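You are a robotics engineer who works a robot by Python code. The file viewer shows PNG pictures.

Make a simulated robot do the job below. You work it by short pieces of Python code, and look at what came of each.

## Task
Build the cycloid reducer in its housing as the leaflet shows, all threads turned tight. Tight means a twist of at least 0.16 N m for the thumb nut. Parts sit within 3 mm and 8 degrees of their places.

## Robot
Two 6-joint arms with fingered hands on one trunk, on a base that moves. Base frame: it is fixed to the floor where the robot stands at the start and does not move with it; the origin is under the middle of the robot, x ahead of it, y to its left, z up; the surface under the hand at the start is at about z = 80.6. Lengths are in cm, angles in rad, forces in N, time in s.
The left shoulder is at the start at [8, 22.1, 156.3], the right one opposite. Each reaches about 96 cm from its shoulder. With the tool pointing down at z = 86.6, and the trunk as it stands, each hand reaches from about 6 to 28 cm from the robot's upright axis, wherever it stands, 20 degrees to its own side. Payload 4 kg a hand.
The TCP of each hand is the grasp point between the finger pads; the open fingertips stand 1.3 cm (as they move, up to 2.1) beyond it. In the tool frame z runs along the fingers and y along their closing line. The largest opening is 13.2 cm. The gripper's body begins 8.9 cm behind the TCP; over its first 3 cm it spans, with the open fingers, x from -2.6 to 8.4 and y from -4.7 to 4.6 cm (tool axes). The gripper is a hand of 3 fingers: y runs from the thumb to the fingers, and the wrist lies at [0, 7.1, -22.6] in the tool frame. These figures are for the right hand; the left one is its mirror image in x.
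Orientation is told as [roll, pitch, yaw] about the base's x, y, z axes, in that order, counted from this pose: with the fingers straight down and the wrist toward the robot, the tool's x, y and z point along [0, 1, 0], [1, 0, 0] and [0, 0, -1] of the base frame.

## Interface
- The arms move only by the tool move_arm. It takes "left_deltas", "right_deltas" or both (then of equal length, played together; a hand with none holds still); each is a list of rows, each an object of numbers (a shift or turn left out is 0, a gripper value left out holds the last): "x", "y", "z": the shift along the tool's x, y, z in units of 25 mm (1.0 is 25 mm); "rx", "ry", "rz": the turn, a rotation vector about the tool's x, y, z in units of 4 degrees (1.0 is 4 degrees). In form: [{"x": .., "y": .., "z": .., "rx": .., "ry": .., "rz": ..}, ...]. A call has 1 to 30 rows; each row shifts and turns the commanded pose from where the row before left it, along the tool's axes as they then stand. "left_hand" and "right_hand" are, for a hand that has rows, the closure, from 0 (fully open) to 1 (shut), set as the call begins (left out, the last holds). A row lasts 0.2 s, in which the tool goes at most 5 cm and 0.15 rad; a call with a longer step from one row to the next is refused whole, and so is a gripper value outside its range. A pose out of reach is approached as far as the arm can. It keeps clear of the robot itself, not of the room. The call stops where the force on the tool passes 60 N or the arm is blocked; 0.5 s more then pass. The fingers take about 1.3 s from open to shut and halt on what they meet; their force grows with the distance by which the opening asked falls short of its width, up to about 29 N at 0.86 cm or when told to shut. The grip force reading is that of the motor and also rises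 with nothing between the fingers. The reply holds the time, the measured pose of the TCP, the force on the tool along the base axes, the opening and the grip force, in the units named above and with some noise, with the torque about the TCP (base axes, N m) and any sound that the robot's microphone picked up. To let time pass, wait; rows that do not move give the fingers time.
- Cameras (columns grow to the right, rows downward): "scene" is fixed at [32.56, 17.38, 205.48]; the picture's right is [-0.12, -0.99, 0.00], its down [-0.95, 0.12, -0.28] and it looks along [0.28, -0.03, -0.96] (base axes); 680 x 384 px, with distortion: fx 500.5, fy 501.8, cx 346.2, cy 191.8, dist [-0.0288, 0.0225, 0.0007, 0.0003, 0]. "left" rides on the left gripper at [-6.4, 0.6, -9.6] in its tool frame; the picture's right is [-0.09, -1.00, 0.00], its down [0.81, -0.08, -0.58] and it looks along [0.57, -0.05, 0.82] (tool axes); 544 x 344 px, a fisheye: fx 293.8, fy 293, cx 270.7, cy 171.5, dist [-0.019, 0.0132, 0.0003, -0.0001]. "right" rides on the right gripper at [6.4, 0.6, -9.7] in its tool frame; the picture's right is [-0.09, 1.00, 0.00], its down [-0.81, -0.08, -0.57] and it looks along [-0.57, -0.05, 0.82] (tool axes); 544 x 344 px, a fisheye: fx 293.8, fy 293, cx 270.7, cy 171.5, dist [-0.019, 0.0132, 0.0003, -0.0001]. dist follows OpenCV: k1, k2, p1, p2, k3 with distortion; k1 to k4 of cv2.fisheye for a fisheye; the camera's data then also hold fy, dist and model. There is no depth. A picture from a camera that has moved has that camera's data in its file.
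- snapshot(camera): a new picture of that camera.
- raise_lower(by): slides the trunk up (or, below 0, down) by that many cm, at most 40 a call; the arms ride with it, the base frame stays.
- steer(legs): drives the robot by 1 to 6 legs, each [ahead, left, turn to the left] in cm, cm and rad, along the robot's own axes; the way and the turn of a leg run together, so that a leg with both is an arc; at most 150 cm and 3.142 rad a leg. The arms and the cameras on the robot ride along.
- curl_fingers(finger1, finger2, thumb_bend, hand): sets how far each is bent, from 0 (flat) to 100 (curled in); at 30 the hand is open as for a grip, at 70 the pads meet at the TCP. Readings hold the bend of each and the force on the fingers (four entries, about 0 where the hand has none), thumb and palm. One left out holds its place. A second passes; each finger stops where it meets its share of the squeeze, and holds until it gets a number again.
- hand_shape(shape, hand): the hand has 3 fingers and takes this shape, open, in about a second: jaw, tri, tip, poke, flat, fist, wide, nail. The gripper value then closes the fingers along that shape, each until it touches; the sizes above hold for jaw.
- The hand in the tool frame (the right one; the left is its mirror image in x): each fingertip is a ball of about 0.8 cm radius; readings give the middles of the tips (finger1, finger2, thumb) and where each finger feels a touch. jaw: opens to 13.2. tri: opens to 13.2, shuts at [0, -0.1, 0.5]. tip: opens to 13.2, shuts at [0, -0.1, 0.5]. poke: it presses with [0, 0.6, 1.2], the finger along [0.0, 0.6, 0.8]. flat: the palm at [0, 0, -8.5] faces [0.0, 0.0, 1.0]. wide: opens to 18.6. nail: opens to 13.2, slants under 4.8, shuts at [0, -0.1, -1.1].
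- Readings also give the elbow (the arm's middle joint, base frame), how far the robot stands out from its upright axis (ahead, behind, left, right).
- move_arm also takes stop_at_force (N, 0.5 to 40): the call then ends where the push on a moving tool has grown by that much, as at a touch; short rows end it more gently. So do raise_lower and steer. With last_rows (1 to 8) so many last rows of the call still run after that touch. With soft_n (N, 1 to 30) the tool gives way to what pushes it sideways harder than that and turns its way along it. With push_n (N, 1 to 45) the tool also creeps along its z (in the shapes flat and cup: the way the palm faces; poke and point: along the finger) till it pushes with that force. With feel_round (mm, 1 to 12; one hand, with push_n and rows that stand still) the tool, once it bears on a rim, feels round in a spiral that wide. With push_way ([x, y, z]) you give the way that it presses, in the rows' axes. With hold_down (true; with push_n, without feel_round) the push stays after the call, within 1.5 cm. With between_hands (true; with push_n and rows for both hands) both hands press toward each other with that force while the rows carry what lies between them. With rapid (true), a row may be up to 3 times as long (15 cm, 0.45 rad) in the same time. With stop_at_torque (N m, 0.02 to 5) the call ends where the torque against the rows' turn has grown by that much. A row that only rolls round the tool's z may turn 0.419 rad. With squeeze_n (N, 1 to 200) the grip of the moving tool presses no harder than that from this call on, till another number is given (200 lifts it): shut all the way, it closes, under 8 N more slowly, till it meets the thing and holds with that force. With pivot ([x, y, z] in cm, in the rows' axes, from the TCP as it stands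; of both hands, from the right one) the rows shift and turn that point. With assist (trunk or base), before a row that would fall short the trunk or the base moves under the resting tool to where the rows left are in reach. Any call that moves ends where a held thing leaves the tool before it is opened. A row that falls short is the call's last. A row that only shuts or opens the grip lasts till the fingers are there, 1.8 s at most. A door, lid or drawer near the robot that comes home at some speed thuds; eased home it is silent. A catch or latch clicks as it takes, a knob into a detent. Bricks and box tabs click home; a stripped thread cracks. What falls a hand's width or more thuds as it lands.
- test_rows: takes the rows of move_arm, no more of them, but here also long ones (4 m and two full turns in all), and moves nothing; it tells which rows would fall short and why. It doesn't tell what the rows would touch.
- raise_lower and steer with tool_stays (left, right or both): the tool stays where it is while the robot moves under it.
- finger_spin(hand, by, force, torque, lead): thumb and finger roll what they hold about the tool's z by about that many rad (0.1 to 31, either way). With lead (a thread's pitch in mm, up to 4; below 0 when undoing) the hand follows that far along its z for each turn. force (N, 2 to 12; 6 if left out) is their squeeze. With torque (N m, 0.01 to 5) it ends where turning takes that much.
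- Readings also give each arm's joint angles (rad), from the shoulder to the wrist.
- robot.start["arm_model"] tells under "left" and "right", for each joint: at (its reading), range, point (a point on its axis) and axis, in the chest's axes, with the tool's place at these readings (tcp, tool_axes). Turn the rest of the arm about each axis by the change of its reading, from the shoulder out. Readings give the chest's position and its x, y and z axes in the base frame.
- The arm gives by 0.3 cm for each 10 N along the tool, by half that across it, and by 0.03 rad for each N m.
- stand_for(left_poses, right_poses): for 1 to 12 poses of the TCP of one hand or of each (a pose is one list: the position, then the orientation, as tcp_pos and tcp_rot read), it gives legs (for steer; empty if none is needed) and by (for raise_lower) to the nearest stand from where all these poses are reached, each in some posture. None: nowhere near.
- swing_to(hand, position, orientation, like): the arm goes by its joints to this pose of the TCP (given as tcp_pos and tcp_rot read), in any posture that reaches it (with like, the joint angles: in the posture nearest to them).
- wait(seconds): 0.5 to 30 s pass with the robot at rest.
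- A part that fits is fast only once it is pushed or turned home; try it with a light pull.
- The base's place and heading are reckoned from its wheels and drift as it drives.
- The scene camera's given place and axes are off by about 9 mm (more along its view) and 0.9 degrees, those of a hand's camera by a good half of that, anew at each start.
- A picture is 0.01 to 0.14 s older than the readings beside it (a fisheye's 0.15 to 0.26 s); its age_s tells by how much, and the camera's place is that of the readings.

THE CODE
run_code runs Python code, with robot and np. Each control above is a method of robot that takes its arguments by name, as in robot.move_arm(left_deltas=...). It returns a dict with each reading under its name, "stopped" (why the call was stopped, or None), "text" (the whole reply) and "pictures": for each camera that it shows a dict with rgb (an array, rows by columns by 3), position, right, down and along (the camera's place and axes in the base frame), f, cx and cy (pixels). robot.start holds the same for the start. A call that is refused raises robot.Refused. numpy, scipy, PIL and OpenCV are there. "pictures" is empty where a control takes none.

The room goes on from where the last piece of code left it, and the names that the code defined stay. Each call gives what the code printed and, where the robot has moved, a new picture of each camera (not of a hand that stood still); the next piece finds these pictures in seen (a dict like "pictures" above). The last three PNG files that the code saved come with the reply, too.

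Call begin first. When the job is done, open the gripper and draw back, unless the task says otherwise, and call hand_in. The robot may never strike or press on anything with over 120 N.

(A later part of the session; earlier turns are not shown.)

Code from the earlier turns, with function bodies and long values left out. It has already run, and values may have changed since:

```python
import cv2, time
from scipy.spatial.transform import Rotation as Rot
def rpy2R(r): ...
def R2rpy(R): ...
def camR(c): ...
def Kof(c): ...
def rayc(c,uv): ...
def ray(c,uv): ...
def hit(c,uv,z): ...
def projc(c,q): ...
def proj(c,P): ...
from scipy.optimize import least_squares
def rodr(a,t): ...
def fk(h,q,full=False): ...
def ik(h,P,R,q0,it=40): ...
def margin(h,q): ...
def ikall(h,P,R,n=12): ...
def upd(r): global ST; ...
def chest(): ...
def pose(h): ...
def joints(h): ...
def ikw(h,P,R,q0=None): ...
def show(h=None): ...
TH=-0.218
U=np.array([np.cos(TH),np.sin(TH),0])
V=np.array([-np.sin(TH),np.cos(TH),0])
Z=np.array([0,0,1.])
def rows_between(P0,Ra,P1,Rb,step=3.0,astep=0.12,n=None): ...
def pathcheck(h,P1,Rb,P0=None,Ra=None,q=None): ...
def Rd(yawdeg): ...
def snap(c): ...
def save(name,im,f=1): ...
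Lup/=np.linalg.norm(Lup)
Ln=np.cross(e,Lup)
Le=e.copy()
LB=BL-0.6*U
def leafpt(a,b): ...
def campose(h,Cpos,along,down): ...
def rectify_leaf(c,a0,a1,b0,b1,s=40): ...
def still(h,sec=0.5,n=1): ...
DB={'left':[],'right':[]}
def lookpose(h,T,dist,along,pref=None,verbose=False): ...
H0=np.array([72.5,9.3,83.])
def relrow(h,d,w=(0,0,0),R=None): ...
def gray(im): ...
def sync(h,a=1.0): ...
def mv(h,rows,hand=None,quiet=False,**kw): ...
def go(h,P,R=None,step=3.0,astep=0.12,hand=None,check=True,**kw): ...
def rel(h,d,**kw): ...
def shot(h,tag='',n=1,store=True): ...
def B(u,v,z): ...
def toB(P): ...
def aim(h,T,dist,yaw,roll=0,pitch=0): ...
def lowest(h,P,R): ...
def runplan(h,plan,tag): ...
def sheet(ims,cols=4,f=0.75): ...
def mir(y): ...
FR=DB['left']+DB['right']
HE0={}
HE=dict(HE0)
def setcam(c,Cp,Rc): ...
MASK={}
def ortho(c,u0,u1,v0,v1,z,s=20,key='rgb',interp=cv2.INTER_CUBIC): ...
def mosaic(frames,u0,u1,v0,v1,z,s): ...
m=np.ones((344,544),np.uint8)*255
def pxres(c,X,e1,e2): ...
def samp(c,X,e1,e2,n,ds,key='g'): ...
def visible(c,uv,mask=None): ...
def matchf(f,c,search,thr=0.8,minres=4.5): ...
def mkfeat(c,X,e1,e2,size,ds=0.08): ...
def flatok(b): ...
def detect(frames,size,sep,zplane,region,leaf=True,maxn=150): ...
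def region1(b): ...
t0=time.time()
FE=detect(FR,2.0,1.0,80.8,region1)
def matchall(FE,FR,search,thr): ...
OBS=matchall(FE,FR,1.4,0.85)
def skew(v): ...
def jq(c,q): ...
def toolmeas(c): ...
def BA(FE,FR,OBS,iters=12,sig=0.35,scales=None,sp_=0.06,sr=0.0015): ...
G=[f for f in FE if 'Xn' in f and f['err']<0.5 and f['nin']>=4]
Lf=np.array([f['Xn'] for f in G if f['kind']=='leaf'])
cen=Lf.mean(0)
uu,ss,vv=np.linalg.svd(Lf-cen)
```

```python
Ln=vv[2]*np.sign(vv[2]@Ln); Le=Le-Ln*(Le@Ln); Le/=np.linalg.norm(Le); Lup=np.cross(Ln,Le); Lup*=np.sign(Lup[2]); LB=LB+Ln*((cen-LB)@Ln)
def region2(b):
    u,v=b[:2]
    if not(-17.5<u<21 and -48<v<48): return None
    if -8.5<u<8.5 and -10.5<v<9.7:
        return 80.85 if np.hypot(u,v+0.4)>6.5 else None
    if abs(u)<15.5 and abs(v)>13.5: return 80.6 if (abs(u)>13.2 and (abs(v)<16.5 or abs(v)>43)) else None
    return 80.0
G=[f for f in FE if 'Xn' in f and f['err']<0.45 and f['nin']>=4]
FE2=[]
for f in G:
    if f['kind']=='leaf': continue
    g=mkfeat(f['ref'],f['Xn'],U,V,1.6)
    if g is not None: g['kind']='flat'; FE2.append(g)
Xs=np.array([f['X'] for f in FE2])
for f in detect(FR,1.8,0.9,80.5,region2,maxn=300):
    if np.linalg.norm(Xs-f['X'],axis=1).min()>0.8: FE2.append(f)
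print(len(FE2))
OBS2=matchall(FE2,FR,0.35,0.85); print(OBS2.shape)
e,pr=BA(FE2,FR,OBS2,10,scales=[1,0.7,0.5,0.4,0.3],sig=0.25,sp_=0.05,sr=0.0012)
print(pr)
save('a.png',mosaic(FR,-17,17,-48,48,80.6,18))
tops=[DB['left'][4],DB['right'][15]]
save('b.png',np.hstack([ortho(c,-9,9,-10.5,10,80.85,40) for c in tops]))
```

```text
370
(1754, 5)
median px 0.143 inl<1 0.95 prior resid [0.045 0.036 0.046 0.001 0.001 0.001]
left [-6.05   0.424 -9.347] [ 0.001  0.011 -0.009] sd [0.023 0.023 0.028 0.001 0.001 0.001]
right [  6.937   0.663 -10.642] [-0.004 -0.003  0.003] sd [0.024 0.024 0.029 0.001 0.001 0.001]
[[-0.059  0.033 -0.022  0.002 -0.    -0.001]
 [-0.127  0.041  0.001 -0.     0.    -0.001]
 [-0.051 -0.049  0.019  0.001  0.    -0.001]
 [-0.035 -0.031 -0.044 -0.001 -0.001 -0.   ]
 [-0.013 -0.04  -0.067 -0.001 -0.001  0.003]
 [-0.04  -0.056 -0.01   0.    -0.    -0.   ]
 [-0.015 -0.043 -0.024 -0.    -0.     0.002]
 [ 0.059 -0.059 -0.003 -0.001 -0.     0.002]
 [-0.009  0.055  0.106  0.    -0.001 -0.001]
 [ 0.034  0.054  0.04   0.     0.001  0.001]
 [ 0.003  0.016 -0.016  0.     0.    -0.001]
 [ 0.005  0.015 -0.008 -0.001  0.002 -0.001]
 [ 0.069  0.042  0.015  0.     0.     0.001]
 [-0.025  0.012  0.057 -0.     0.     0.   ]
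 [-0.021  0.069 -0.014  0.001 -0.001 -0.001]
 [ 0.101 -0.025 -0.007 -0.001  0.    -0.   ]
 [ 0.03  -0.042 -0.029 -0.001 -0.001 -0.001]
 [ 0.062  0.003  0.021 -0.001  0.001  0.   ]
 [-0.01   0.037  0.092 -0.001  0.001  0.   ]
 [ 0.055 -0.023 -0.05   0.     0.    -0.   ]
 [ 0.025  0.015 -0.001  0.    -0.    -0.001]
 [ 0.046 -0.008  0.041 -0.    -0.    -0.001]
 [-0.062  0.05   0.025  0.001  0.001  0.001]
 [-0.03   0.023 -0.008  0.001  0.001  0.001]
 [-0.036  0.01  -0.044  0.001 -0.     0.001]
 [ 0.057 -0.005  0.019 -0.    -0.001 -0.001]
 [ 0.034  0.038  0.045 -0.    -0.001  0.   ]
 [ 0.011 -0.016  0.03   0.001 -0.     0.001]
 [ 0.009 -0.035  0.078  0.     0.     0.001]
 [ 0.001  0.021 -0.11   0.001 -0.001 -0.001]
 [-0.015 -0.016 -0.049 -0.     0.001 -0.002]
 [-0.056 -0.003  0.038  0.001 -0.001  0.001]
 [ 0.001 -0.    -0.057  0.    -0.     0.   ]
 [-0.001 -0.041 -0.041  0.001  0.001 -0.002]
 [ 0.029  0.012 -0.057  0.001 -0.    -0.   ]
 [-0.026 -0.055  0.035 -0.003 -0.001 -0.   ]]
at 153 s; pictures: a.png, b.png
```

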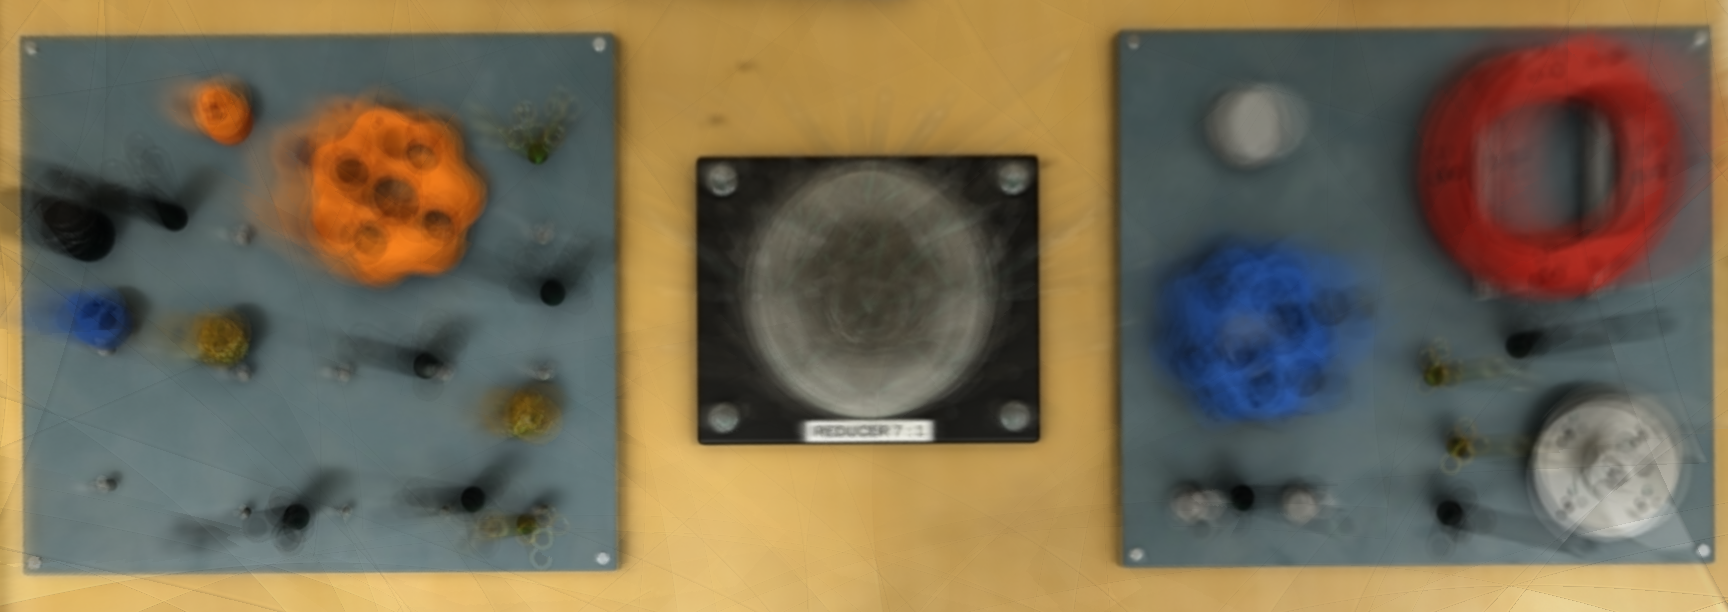

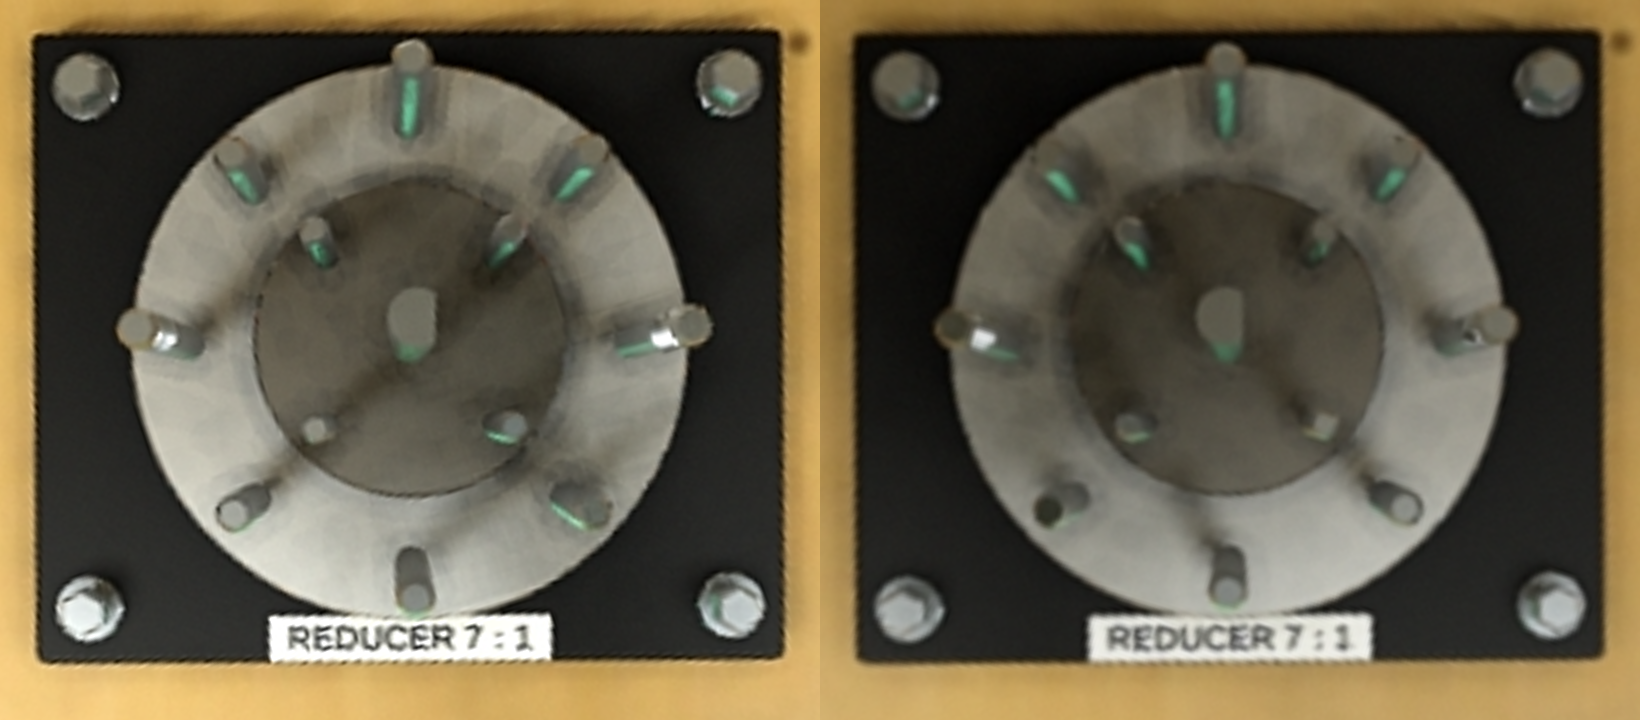

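```python
HF=[c for c in FR if abs(toB(c['P'])[1])<10 and abs(toB(c['position'])[1])<16]
print(len(HF))
def lab(im,t):
    im=np.ascontiguousarray(im); cv2.putText(im,t,(4,16),cv2.FONT_HERSHEY_SIMPLEX,0.55,(255,0,0),2); return im
def stretch(im,lo=1,hi=99.5):
    a,b=np.percentile(im,[lo,hi]); return np.clip((im.astype(float)-a)/(b-a)*255,0,255).astype(np.uint8)
ims=[lab(stretch(mosaic(HF,-7,7,-7.3,6.7,z,28)),f'{z:.1f}') for z in [81.6,81.8,82.0,82.2,82.4,84.4,84.6,84.8,85.0,85.2,85.4,85.6,85.9,86.2,86.5,86.8]]
save('a.png',sheet(ims,4,1))
save('b.png',sheet([c['rgb'][60:280,150:400] for c in [DB['left'][1],DB['left'][6],DB['left'][7],DB['right'][18]]],2,3.2))
```

```text
17
at 153 s; pictures: a.png, b.png
```

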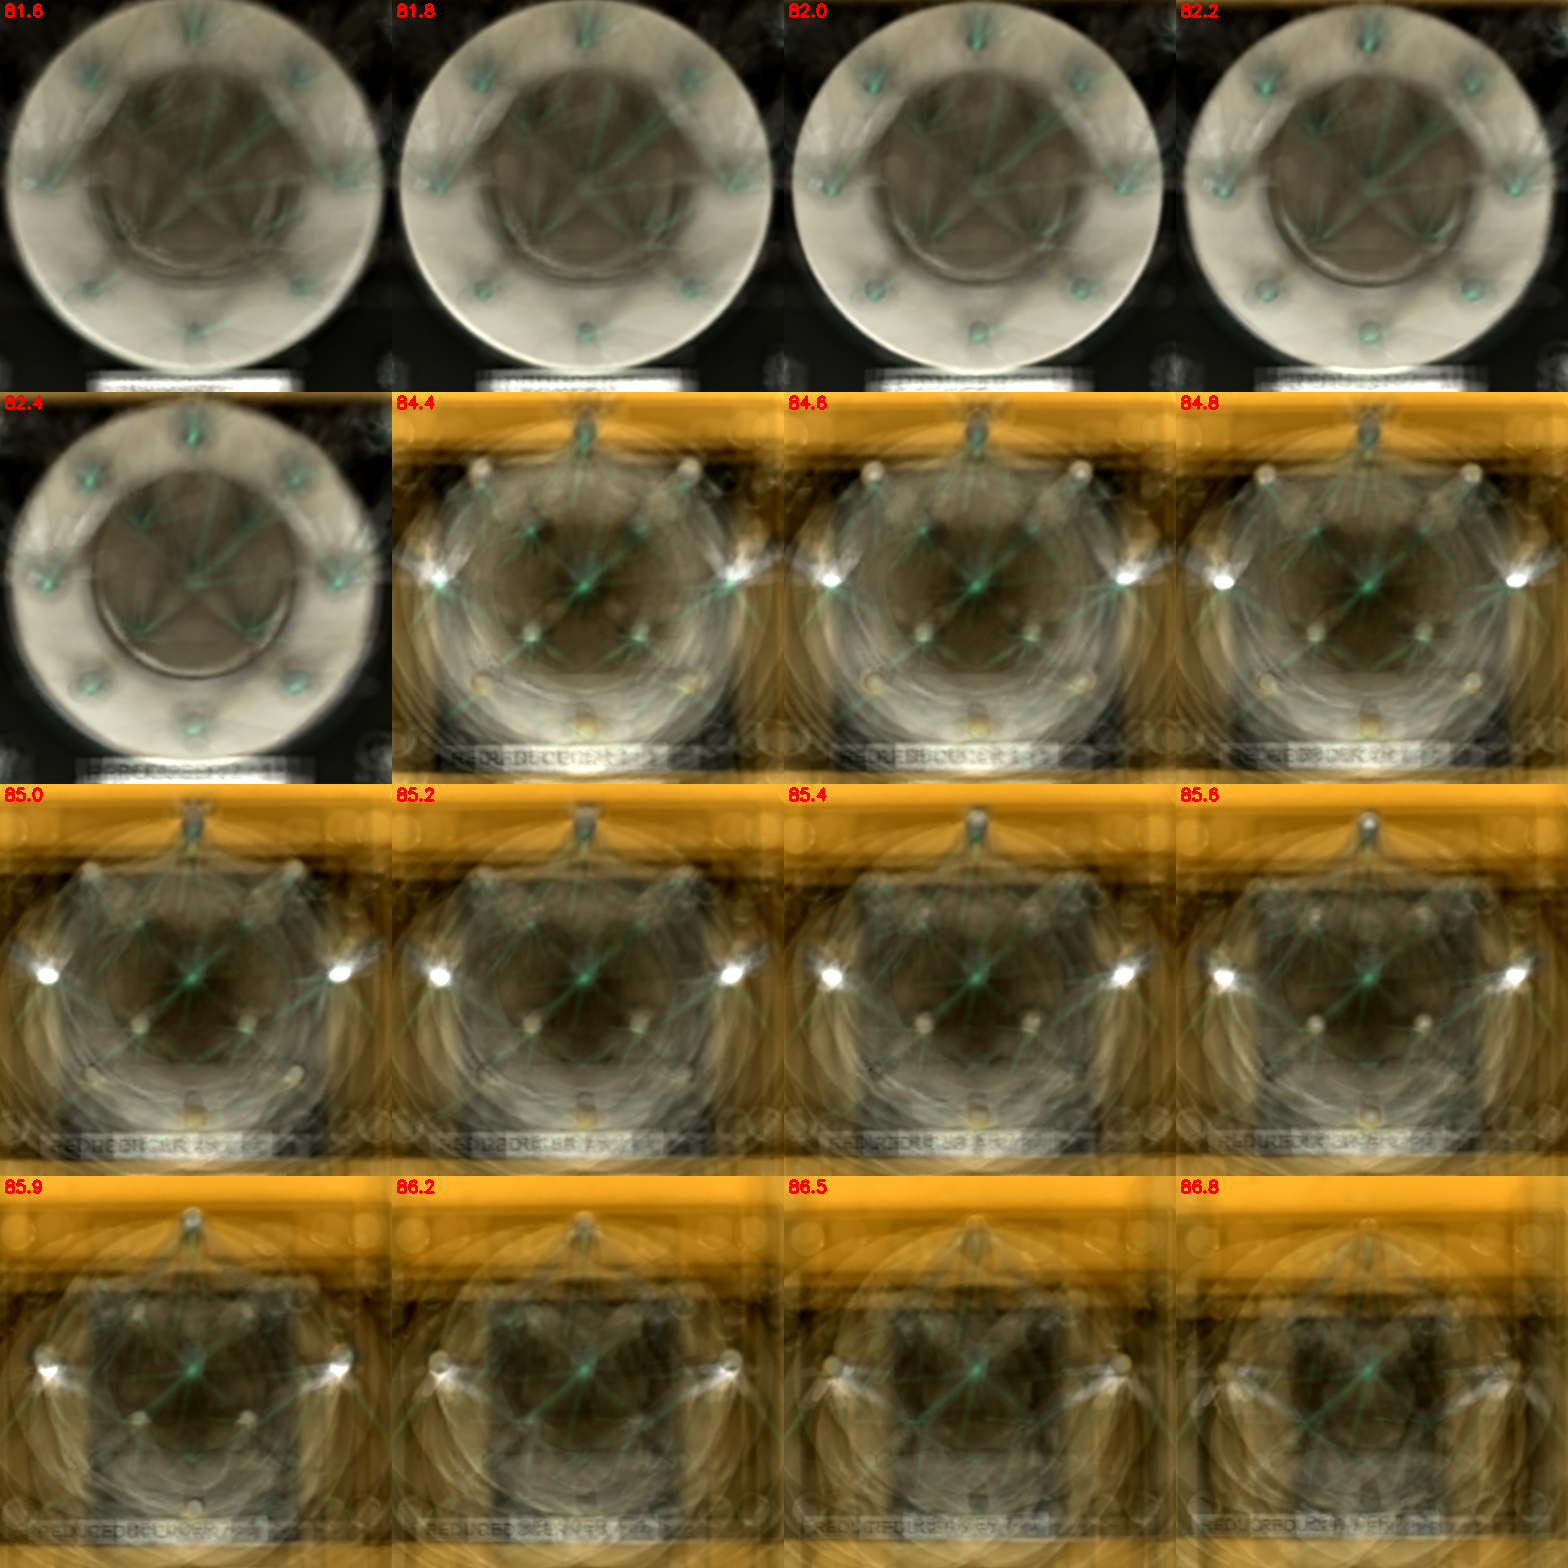

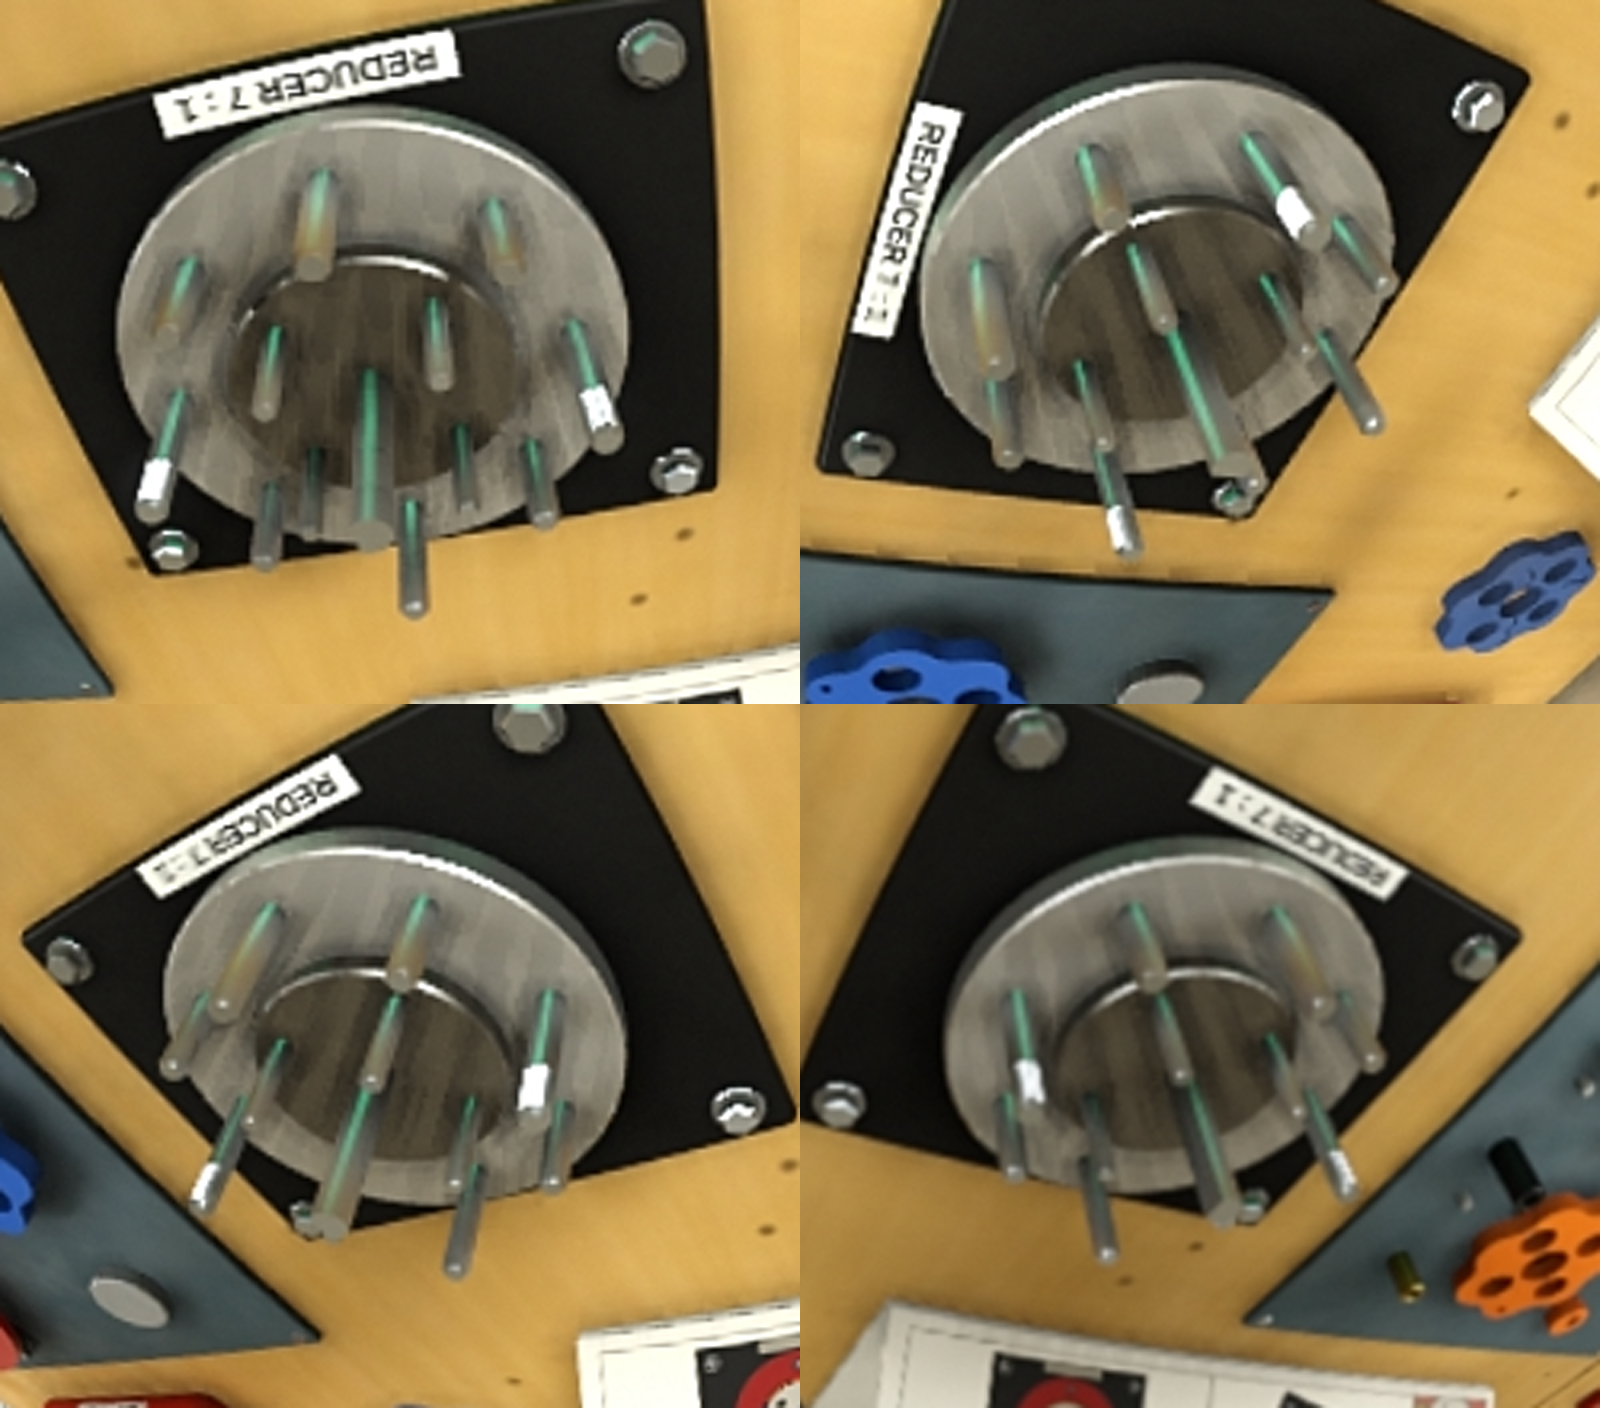

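```python
def tri(obs):
    A=np.zeros((3,3));b=np.zeros(3)
    for c,uv in obs:
        d=ray(c,uv)[0]; M=np.eye(3)-np.outer(d,d); A+=M; b+=M@c['position']
    X=np.linalg.solve(A,b); return X,[round(float(np.linalg.norm(proj(c,X)[0]-uv)),2) for c,uv in obs]
L=DB['left'];Rr=DB['right']
def zz(x,y): return np.array([150+((x%800)+0.5)/3.2-0.5,60+((y%704)+0.5)/3.2-0.5])
def oo(c,x,y): return proj(c,B(9-y/40,10-(x%820)/40,80.85))[0]
a,b_,c_,d_=L[1],L[6],L[7],Rr[18]; t1,t2=tops
pins={'shaft':[(a,zz(372,533)),(b_,zz(1235,464)),(c_,zz(329,1224)),(d_,zz(1219,1213)),(t1,oo(t1,414,316)),(t2,oo(t2,1222,316))],
'far':[(a,zz(414,605)),(b_,zz(1373,424)),(c_,zz(456,1269)),(d_,zz(1107,1253)),(t1,oo(t1,411,58)),(t2,oo(t2,1225,60))],
'near':[(a,zz(313,268)),(b_,zz(995,364)),(c_,zz(222,1003)),(d_,zz(1323,1001)),(t1,oo(t1,415,597))],
'right':[(a,zz(151,510)),(b_,zz(1128,549)),(c_,zz(204,1207)),(d_,zz(1030,1105)),(t1,oo(t1,691,325)),(t2,oo(t2,1499,325))],
'left':[(a,zz(607,437)),(b_,zz(1313,235)),(c_,zz(531,1112)),(d_,zz(1347,1191)),(t1,oo(t1,137,328)),(t2,oo(t2,955,328))],
'farleft':[(a,zz(544,514)),(b_,zz(1383,284)),(c_,zz(553,1186)),(t1,oo(t1,232,153))],
'nearright':[(b_,zz(1010,459)),(c_,zz(175,1068)),(d_,zz(1153,980)),(t2,oo(t2,1405,507))],
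'nearleft':[(b_,zz(1111,217)),(c_,zz(403,975)),(d_,zz(1372,1058)),(t1,oo(t1,235,511))],
'farright':[(a,zz(265,560)),(d_,zz(1014,1172)),(t1,oo(t1,591,152))],
'i_nl':[(a,zz(440,381)),(b_,zz(1163,323)),(c_,zz(372,1081)),(d_,zz(1298,1110)),(t1,oo(t1,315,430))],
'i_nr':[(a,zz(265,411)),(b_,zz(1103,443)),(c_,zz(249,1121)),(d_,zz(1180,1075)),(t1,oo(t1,512,425))],
'i_fl':[(b_,zz(1306,349)),(c_,zz(455,1184)),(t1,oo(t1,314,231)),(t2,oo(t2,1129,230))]}
for k,o in pins.items():
    X,er=tri(o); print(k,toB(X),er)
def sample_rgb(c,uv):
    if 'f32' not in c: c['f32']=c['rgb'].astype(np.float32)
    s=uv.shape[:-1]; u=uv.reshape(-1,s[-1],2).astype(np.float32)
    return cv2.remap(c['f32'],u[...,0],u[...,1],cv2.INTER_CUBIC,borderMode=cv2.BORDER_REPLICATE).reshape(*s,3)
def edges(c,Pts,Nrm,rng,chan=None,thr=6,usemask=True):
    uv=proj(c,Pts); tang=proj(c,Pts+0.02*Nrm[1])-uv
    n=np.c_[tang[:,1],-tang[:,0]]; n/=np.linalg.norm(n,axis=1)[:,None]+1e-12
    n*=np.sign(((proj(c,Pts+0.02*Nrm[0])-uv)*n).sum(1))[:,None]
    s=np.arange(-rng-1,rng+1.01,0.25); S=uv[:,None]+s[None,:,None]*n[:,None]
    I=sample_rgb(c,S)
    if chan is None: D=np.linalg.norm(I[:,4:]-I[:,:-4],axis=2)/1.732
    else:
        v=chan(I); D=v[:,:-4]-v[:,4:]
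    ss=s[2:-2]; k=D.argmax(1); ok=(k>0)&(k<len(ss)-1)&(D.max(1)>thr); k=np.clip(k,1,len(ss)-2); i=np.arange(len(k))
    den=D[i,k-1]-2*D[i,k]+D[i,k+1]; off=ss[k]+0.25*np.clip(0.5*(D[i,k-1]-D[i,k+1])/np.minimum(den,-1e-6),-1,1)
    E=uv+off[:,None]*n; ui=np.round(E).astype(int); ins=(ui[:,0]>2)&(ui[:,0]<541)&(ui[:,1]>2)&(ui[:,1]<341)
    ok&=ins
    if usemask: ok[ok]&=c.get('mask',MASK[c['h']])[ui[ok,1],ui[ok,0]]>0
    return E,n,ok
def fitcont(model,p0,frames,rngs=(3,2,1.5),chan=None,thr=6,prior=None,usemask=True,fs=0.3,verbose=True):
    p=np.array(p0,float)
    for rng in rngs:
        M=[]
        for c in frames:
            Pts,N,T,sel=model(p,c); E,n,ok=edges(c,Pts,(N,T),rng,chan,thr,usemask); M.append((c,E,n,ok&sel))
        def f(p):
            r=[((proj(c,model(p,c)[0][ok])-E[ok])*n[ok]).sum(1) for c,E,n,ok in M if ok.any()]
            if prior is not None: r.append(prior(p))
            return np.concatenate(r)
        s=least_squares(f,p,loss='cauchy',f_scale=fs*max(1,rng/2),diff_step=None,x_scale=0.1); p=s.x
    if verbose: print('fit',p,'n',len(s.fun),'med',np.median(np.abs(s.fun)).round(2))
    return p
def circ(u,v,z,r,n=48):
    a=np.arange(n)*2*np.pi/n; N=np.outer(np.cos(a),U)+np.outer(np.sin(a),V); return B(u,v,z)+r*N,N,np.cross(Z,N)
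def m_far(p,c):
    P,N,T=circ(*p[:4]); d=P-c['position']; return P,N,T,(d*N).sum(1)>0.5
bright=lambda I:I.mean(-1)
hd=fitcont(m_far,[0.3,-0.3,82.0,6.55],HF,chan=bright,thr=15)
cd=fitcont(m_far,[0.3,-0.3,82.5,3.55],HF,chan=lambda I:-I.mean(-1),thr=6)
```

```text
shaft [ 0.405 -0.168 87.946] [0.67, 0.45, 0.39, 1.7, 0.51, 1.28]
far [ 5.613 -0.167 85.661] [0.61, 0.24, 0.09, 0.34, 0.22, 0.69]
near [-4.869 -0.213 85.692] [2.41, 0.42, 0.9, 1.1, 0.67]
right [ 0.391 -5.426 86.154] [0.85, 0.39, 1.03, 1.07, 0.25, 0.87]
left [ 0.307  5.012 86.171] [0.73, 0.71, 1.46, 0.12, 0.46, 0.33]
farleft [ 4.05   3.498 84.674] [1.21, 0.17, 1.11, 0.25]
nearright [-3.277 -3.876 84.772] [0.54, 0.83, 0.18, 0.51]
nearleft [-3.335  3.453 84.648] [0.58, 0.5, 0.41, 0.53]
farright [ 4.076 -3.863 84.72 ] [0.27, 0.13, 0.32]
i_nl [-1.578  1.705 85.662] [0.89, 0.41, 0.58, 0.35, 0.49]
i_nr [-1.517 -2.138 85.648] [0.75, 0.34, 0.34, 0.19, 0.16]
i_fl [ 2.28   1.727 85.632] [0.25, 0.2, 0.21, 0.25]
fit [ 0.369 -0.199 81.951  6.614] n 478 med 0.17
fit [ 0.362 -0.2   82.733  3.601] n 399 med 0.25
at 153 s; pictures: none, as the robot has not moved
```

```python
H0=B(0.368,-0.197,83); TH+=np.radians(0.42); U=np.array([np.cos(TH),np.sin(TH),0]); V=np.array([-np.sin(TH),np.cos(TH),0])
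for k,o in pins.items():
    b=toB(tri(o)[0]); print(k,np.hypot(*b[:2]).round(3),np.degrees(np.arctan2(b[1],b[0])).round(1),b[2].round(2),end=' | ')
def px2b(x,y): return np.array([17-y/18-0.368,48-x/18+0.197])
def rotb(b): a=-np.radians(0.42); return np.array([b[0]*np.cos(a)-b[1]*np.sin(a),b[0]*np.sin(a)+b[1]*np.cos(a)])
PARTS={n:np.r_[rotb(px2b(x,y)),z] for n,x,y,z in [('bushA',537,153,82.7),('bushB',525,523,82.7),('bushC',1437,374,82.7),('bushD',1461,446,82.7),
('rol1',173,216,83.4),('rol2',551,292,83.4),('rol3',426,365,83.4),('rol4',471,498,83.4),('rol5',296,517,83.4),('rol6',1242,497,83.4),('rol7',1520,344,83.4),('rol8',1450,513,83.4),
('bcam',100,320,81.9),('ocam',228,118,81.6),('nut1',222,340,81.8),('nut2',527,415,81.8),('knob',88,233,82.5)]}
def bestframes(X,n=4,frames=None,r=1.5):
    o=[]
    for c in (frames or FR):
        uv=proj(c,X+np.array([[0,0,0],[r,0,0],[-r,0,0],[0,r,0],[0,-r,0],[0,0,-r]]))
        if (X-c['position'])@c['along']>0 and visible(c,uv): o.append((np.linalg.norm(X-c['position']),c))
    o.sort(key=lambda x:x[0]); return [c for d,c in o[:n]]
def view(c,X,half=2.2,px=200,up=None):
    d=X-c['position']; d/=np.linalg.norm(d)
    upv=Z if up is None else up
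    if abs(d@upv)>0.985: upv=U
    e1=np.cross(d,upv); e1/=np.linalg.norm(e1); e2=np.cross(d,e1)
    a=(np.arange(px)+0.5-px/2)*2*half/px; A,Bb=np.meshgrid(a,a)
    uv=proj(c,X+A.reshape(-1,1)*e1+Bb.reshape(-1,1)*e2).astype(np.float32).reshape(px,px,2)
    im=cv2.remap(c['rgb'],uv[...,0],uv[...,1],cv2.INTER_CUBIC)
    def to(P):
        P=np.array(P).reshape(-1,3); r=P-c['position']; Q=c['position']+r*(((X-c['position'])@d)/(r@d))[:,None]-X
        return np.c_[Q@e1,Q@e2]*px/2/half+px/2-0.5
    return im,to
def gam(im,g=0.6): return (255*(im/255.)**g).astype(np.uint8)
ims=[]
for n in ['bcam','ocam','nut1','nut2','knob']:
    X=B(*PARTS[n])-Z*0.4; fs=bestframes(X,6)
    ims+=[lab(gam(view(c,X,2.3,260)[0]),n) for c in fs]+[np.zeros((260,260,3),np.uint8)]*(6-len(fs))
save('a.png',sheet(ims,6,1))
ims=[]
for n in PARTS:
    if n[:3] not in('bus','rol'): continue
    X=B(*PARTS[n])-Z*1.1; fs=bestframes(X,4)
    ims+=[lab(gam(view(c,X,2.1,200)[0]),n) for c in fs]+[np.zeros((200,200,3),np.uint8)]*(4-len(fs))
save('b.png',sheet(ims,8,1))
```

```text
shaft 0.047 38.0 87.95 | far 5.245 -0.1 85.66 | near 5.237 179.8 85.69 | right 5.229 -90.2 86.15 | left 5.209 90.3 86.17 | farleft 5.216 44.7 84.67 | nearright 5.179 -135.2 84.77 | nearleft 5.2 135.0 84.65 | farright 5.215 -45.1 84.72 | i_nl 2.721 135.2 85.66 | i_nr 2.705 -134.6 85.65 | i_fl 2.713 44.8 85.63 |
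at 153 s; pictures: a.png, b.png
```

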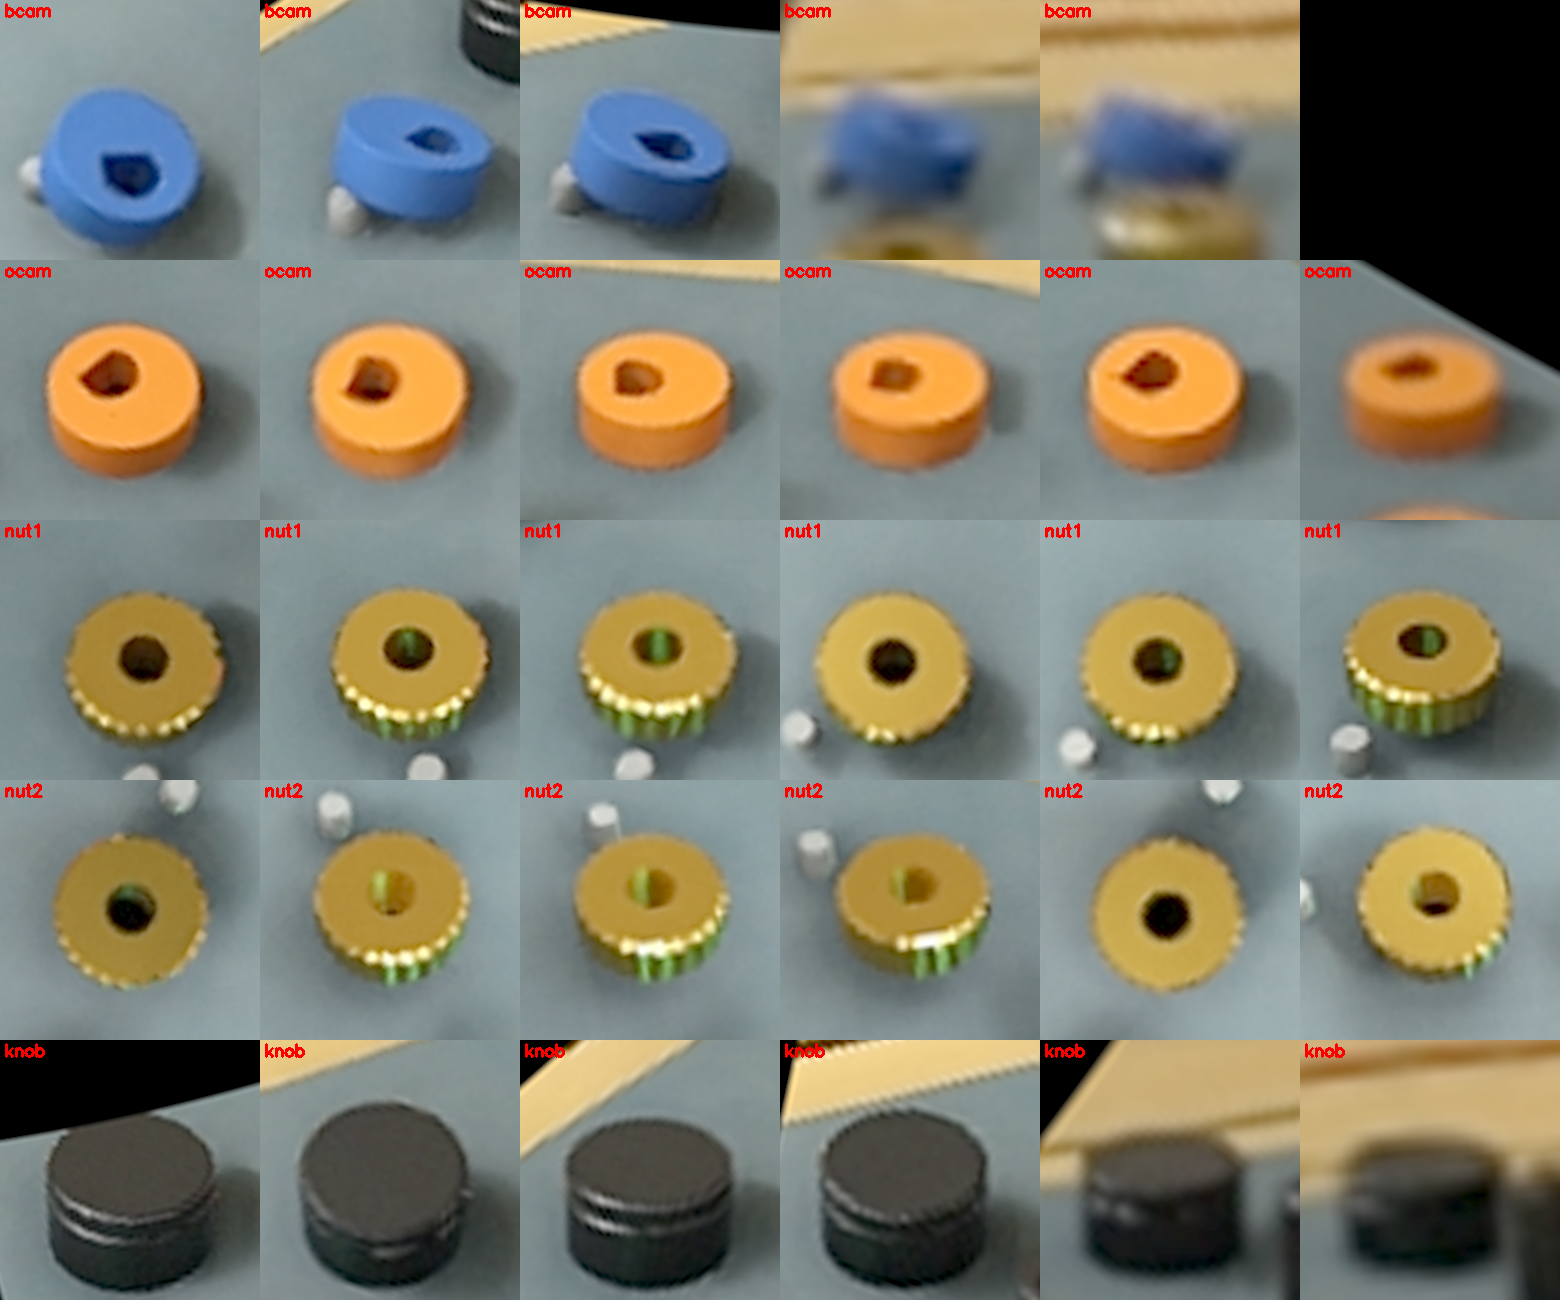

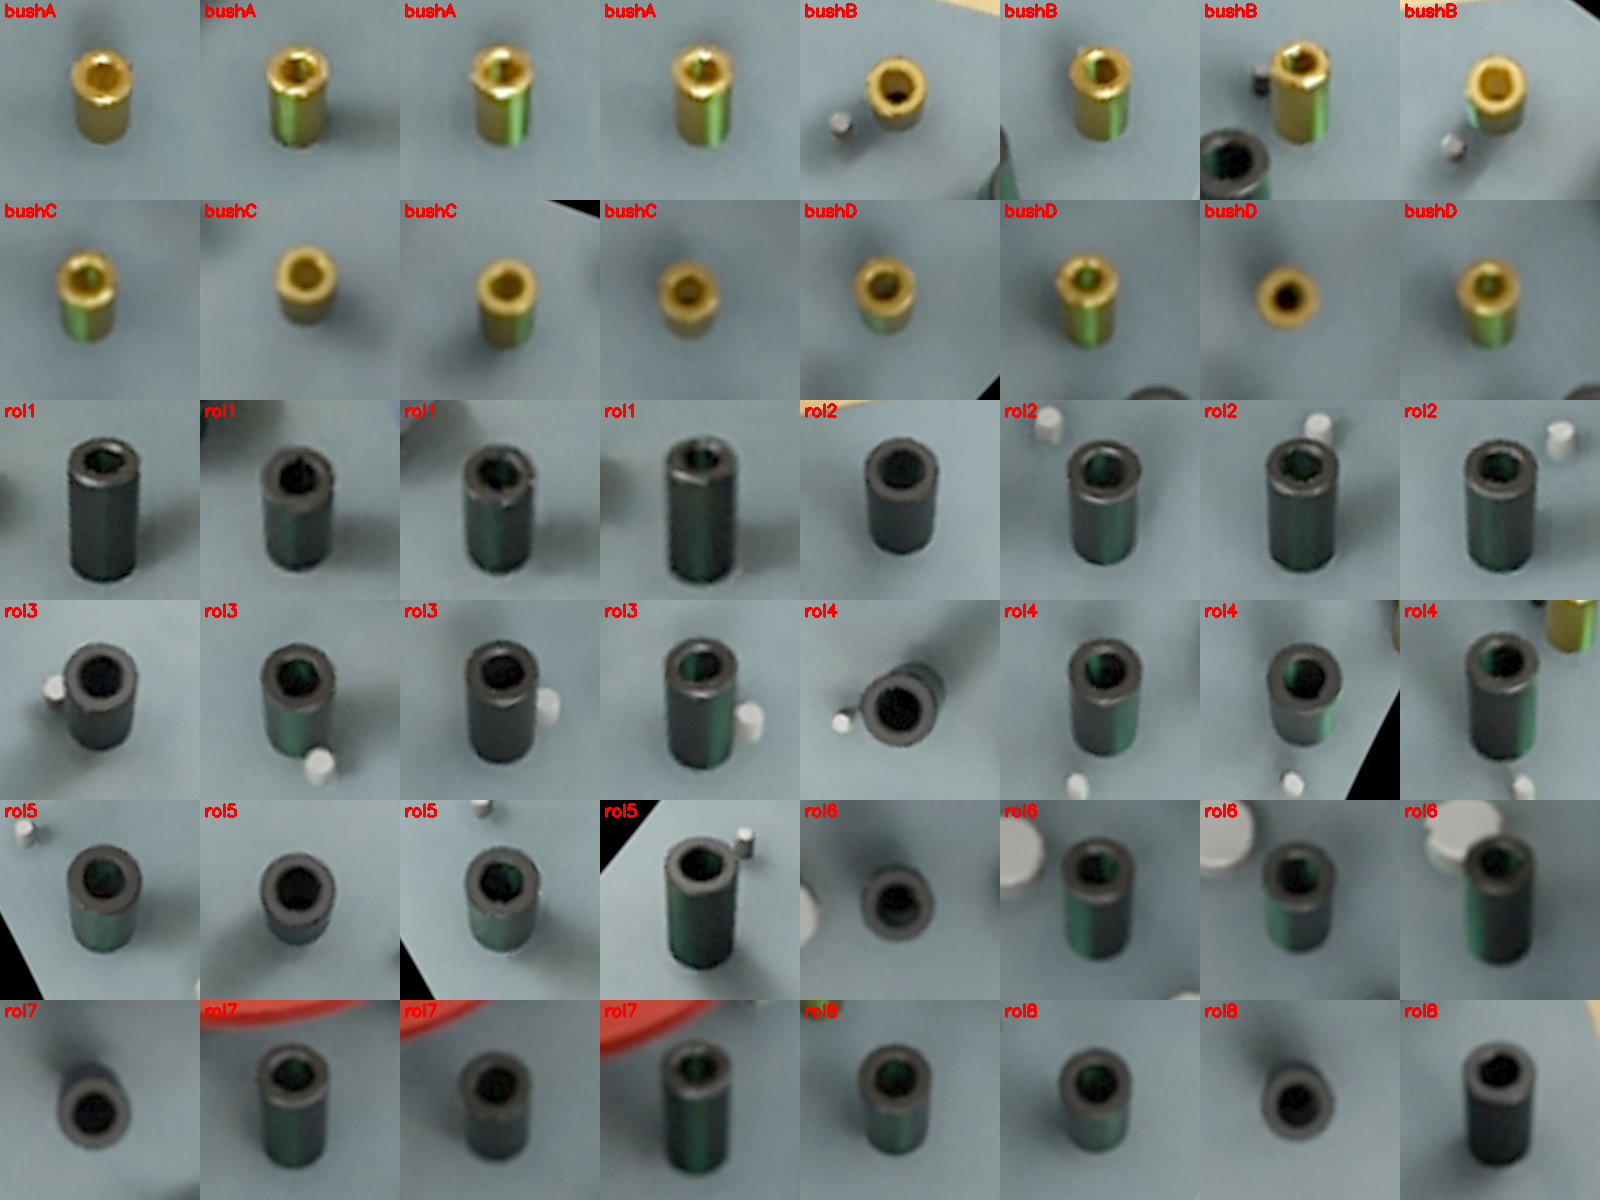

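```python
def cylsil(top,ax,r,hgt,c,n=40,ns=6,parts='tbs'):
    ax=ax/np.linalg.norm(ax); d=top-ax*hgt/2-c['position']; dp=d-ax*(d@ax); D=np.linalg.norm(dp); e1=dp/D; e2=np.cross(ax,e1)
    a=(np.arange(n)+0.5)*2*np.pi/n; N=np.outer(np.cos(a),e1)+np.outer(np.sin(a),e2); T=np.cross(ax,N)
    face=((top+r*N-c['position'])*N).sum(1)
    s=min(r/D,0.999); cs=np.sqrt(1-s*s)
    zs=(np.arange(ns)+0.5)/ns*hgt
    Ps=[top+r*N,top-ax*hgt+r*N]; Ns=[N,N]; Ts=[T,T]; sel=[(face>0)&('t' in parts)|('T' in parts),(face<0)&('b' in parts)]
    for sg in (1,-1):
        nn=-s*e1+sg*cs*e2; Ps.append(top+r*nn-np.outer(zs,ax)); Ns.append(np.tile(nn,(ns,1))); Ts.append(np.tile(ax,(ns,1))); sel.append(np.full(ns,(D>2.5*r)&('s' in parts)))
    return np.vstack(Ps),np.vstack(Ns),np.vstack(Ts),np.concatenate(sel)
def m_cyl(p,c): return cylsil(B(p[0],p[1],p[2]),Z,p[3],p[4],c)
dark=lambda I:-I.mean(-1)
yel=lambda I:(I[...,0]+I[...,1])/2-1.3*I[...,2]
blu=lambda I:I[...,2]-I[...,0]*0.6-I[...,1]*0.6
ora=lambda I:I[...,0]-I[...,2]*0.6-I[...,1]*0.5
red=lambda I:I[...,0]-I[...,1]
def drawm(c,X,models,half=2.2,px=260,g=0.6):
    im,to=view(c,X,half,px); im=gam(im,g)
    for P,N,T,sel in models:
        for x,y in to(P[sel]): cv2.circle(im,(int(round(x*16)),int(round(y*16))),14,(255,0,255),-1,cv2.LINE_AA,4)
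    return im
FIT={};ims=[]
for n in PARTS:
    if n[:3] not in('bus','rol'): continue
    X=B(*PARTS[n])-Z*1.1; fs=bestframes(X,7)
    p0=[*PARTS[n],0.6,2.1] if n[0]=='b' else [*PARTS[n],0.75,2.8]
    print(n,end=' '); FIT[n]=fitcont(m_cyl,p0,fs,chan=yel if n[0]=='b' else dark)
    ims.append(lab(drawm(fs[1],X,[m_cyl(FIT[n],fs[1])]),n))
for n,p0,ch in [('nut1',[*PARTS['nut1'][:2],82.1,1.35,1.0],yel),('nut2',[*PARTS['nut2'][:2],82.1,1.35,1.0],yel),('ocam',[*PARTS['ocam'][:2],81.6,1.35,1.0],ora),('knob',[*PARTS['knob'][:2],82.5,1.45,1.9],dark)]:
    X=B(*p0[:3])-Z*0.5; fs=[c for c in bestframes(X,9) if c['h']=='left']
    print(n,end=' '); FIT[n]=fitcont(m_cyl,p0,fs,rngs=(5,3,2,1.5),chan=ch)
    ims+=[lab(drawm(c,X,[m_cyl(FIT[n],c)]),n) for c in (fs[0],fs[-1])]
def m_tcyl(p,c): return cylsil(B(p[0],p[1],p[2]),Z+p[5]*U+p[6]*V,p[3],p[4],c)
X=B(*PARTS['bcam'])-Z*0.5; fs=[c for c in bestframes(X,9) if c['h']=='left']
FIT['bcam']=fitcont(m_tcyl,[*PARTS['bcam'],1.35,1.0,0.2,0],fs,rngs=(5,3,2,1.5),chan=blu)
ims+=[lab(drawm(c,X,[m_tcyl(FIT['bcam'],c)]),'bcam') for c in fs]
save('a.png',sheet(ims,6,1))
```

```text
bushA fit [ 8.187 18.293 82.784  0.573  2.082] n 361 med 0.16
bushB fit [-12.305  19.066  82.765   0.582   2.04 ] n 358 med 0.23
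bushC fit [ -4.464 -31.369  82.782   0.576   2.018] n 362 med 0.19
bushD fit [ -8.415 -32.613  82.794   0.571   2.038] n 357 med 0.19
rol1 fit [ 4.776 38.42  83.534  0.728  2.841] n 351 med 0.14
rol2 fit [ 0.481 17.515 83.53   0.738  2.815] n 363 med 0.1
rol3 fit [-3.514 24.564 83.518  0.74   2.802] n 358 med 0.17
rol4 fit [-10.915  21.992  83.531   0.743   2.783] n 359 med 0.15
rol5 fit [-11.816  31.802  83.563   0.74    2.814] n 360 med 0.16
rol6 fit [-11.136 -20.673  83.56    0.732   2.815] n 343 med 0.15
rol7 fit [ -2.835 -36.066  83.553   0.728   2.796] n 358 med 0.13
rol8 fit [-12.07  -32.193  83.575   0.73    2.809] n 349 med 0.14
nut1 fit [-2.319 35.441 82.033  1.309  0.144] n 309 med 0.28
nut2 fit [-6.368 18.999 82.022  1.3    0.749] n 381 med 0.25
ocam fit [10.126 35.362 81.652  1.302  0.975] n 259 med 0.14
knob fit [ 3.84  43.169 82.375  1.476  1.67 ] n 192 med 0.12
fit [-0.977 41.878 82.001  1.287  0.981  0.31  -0.018] n 154 med 0.12
at 153 s; pictures: a.png
```

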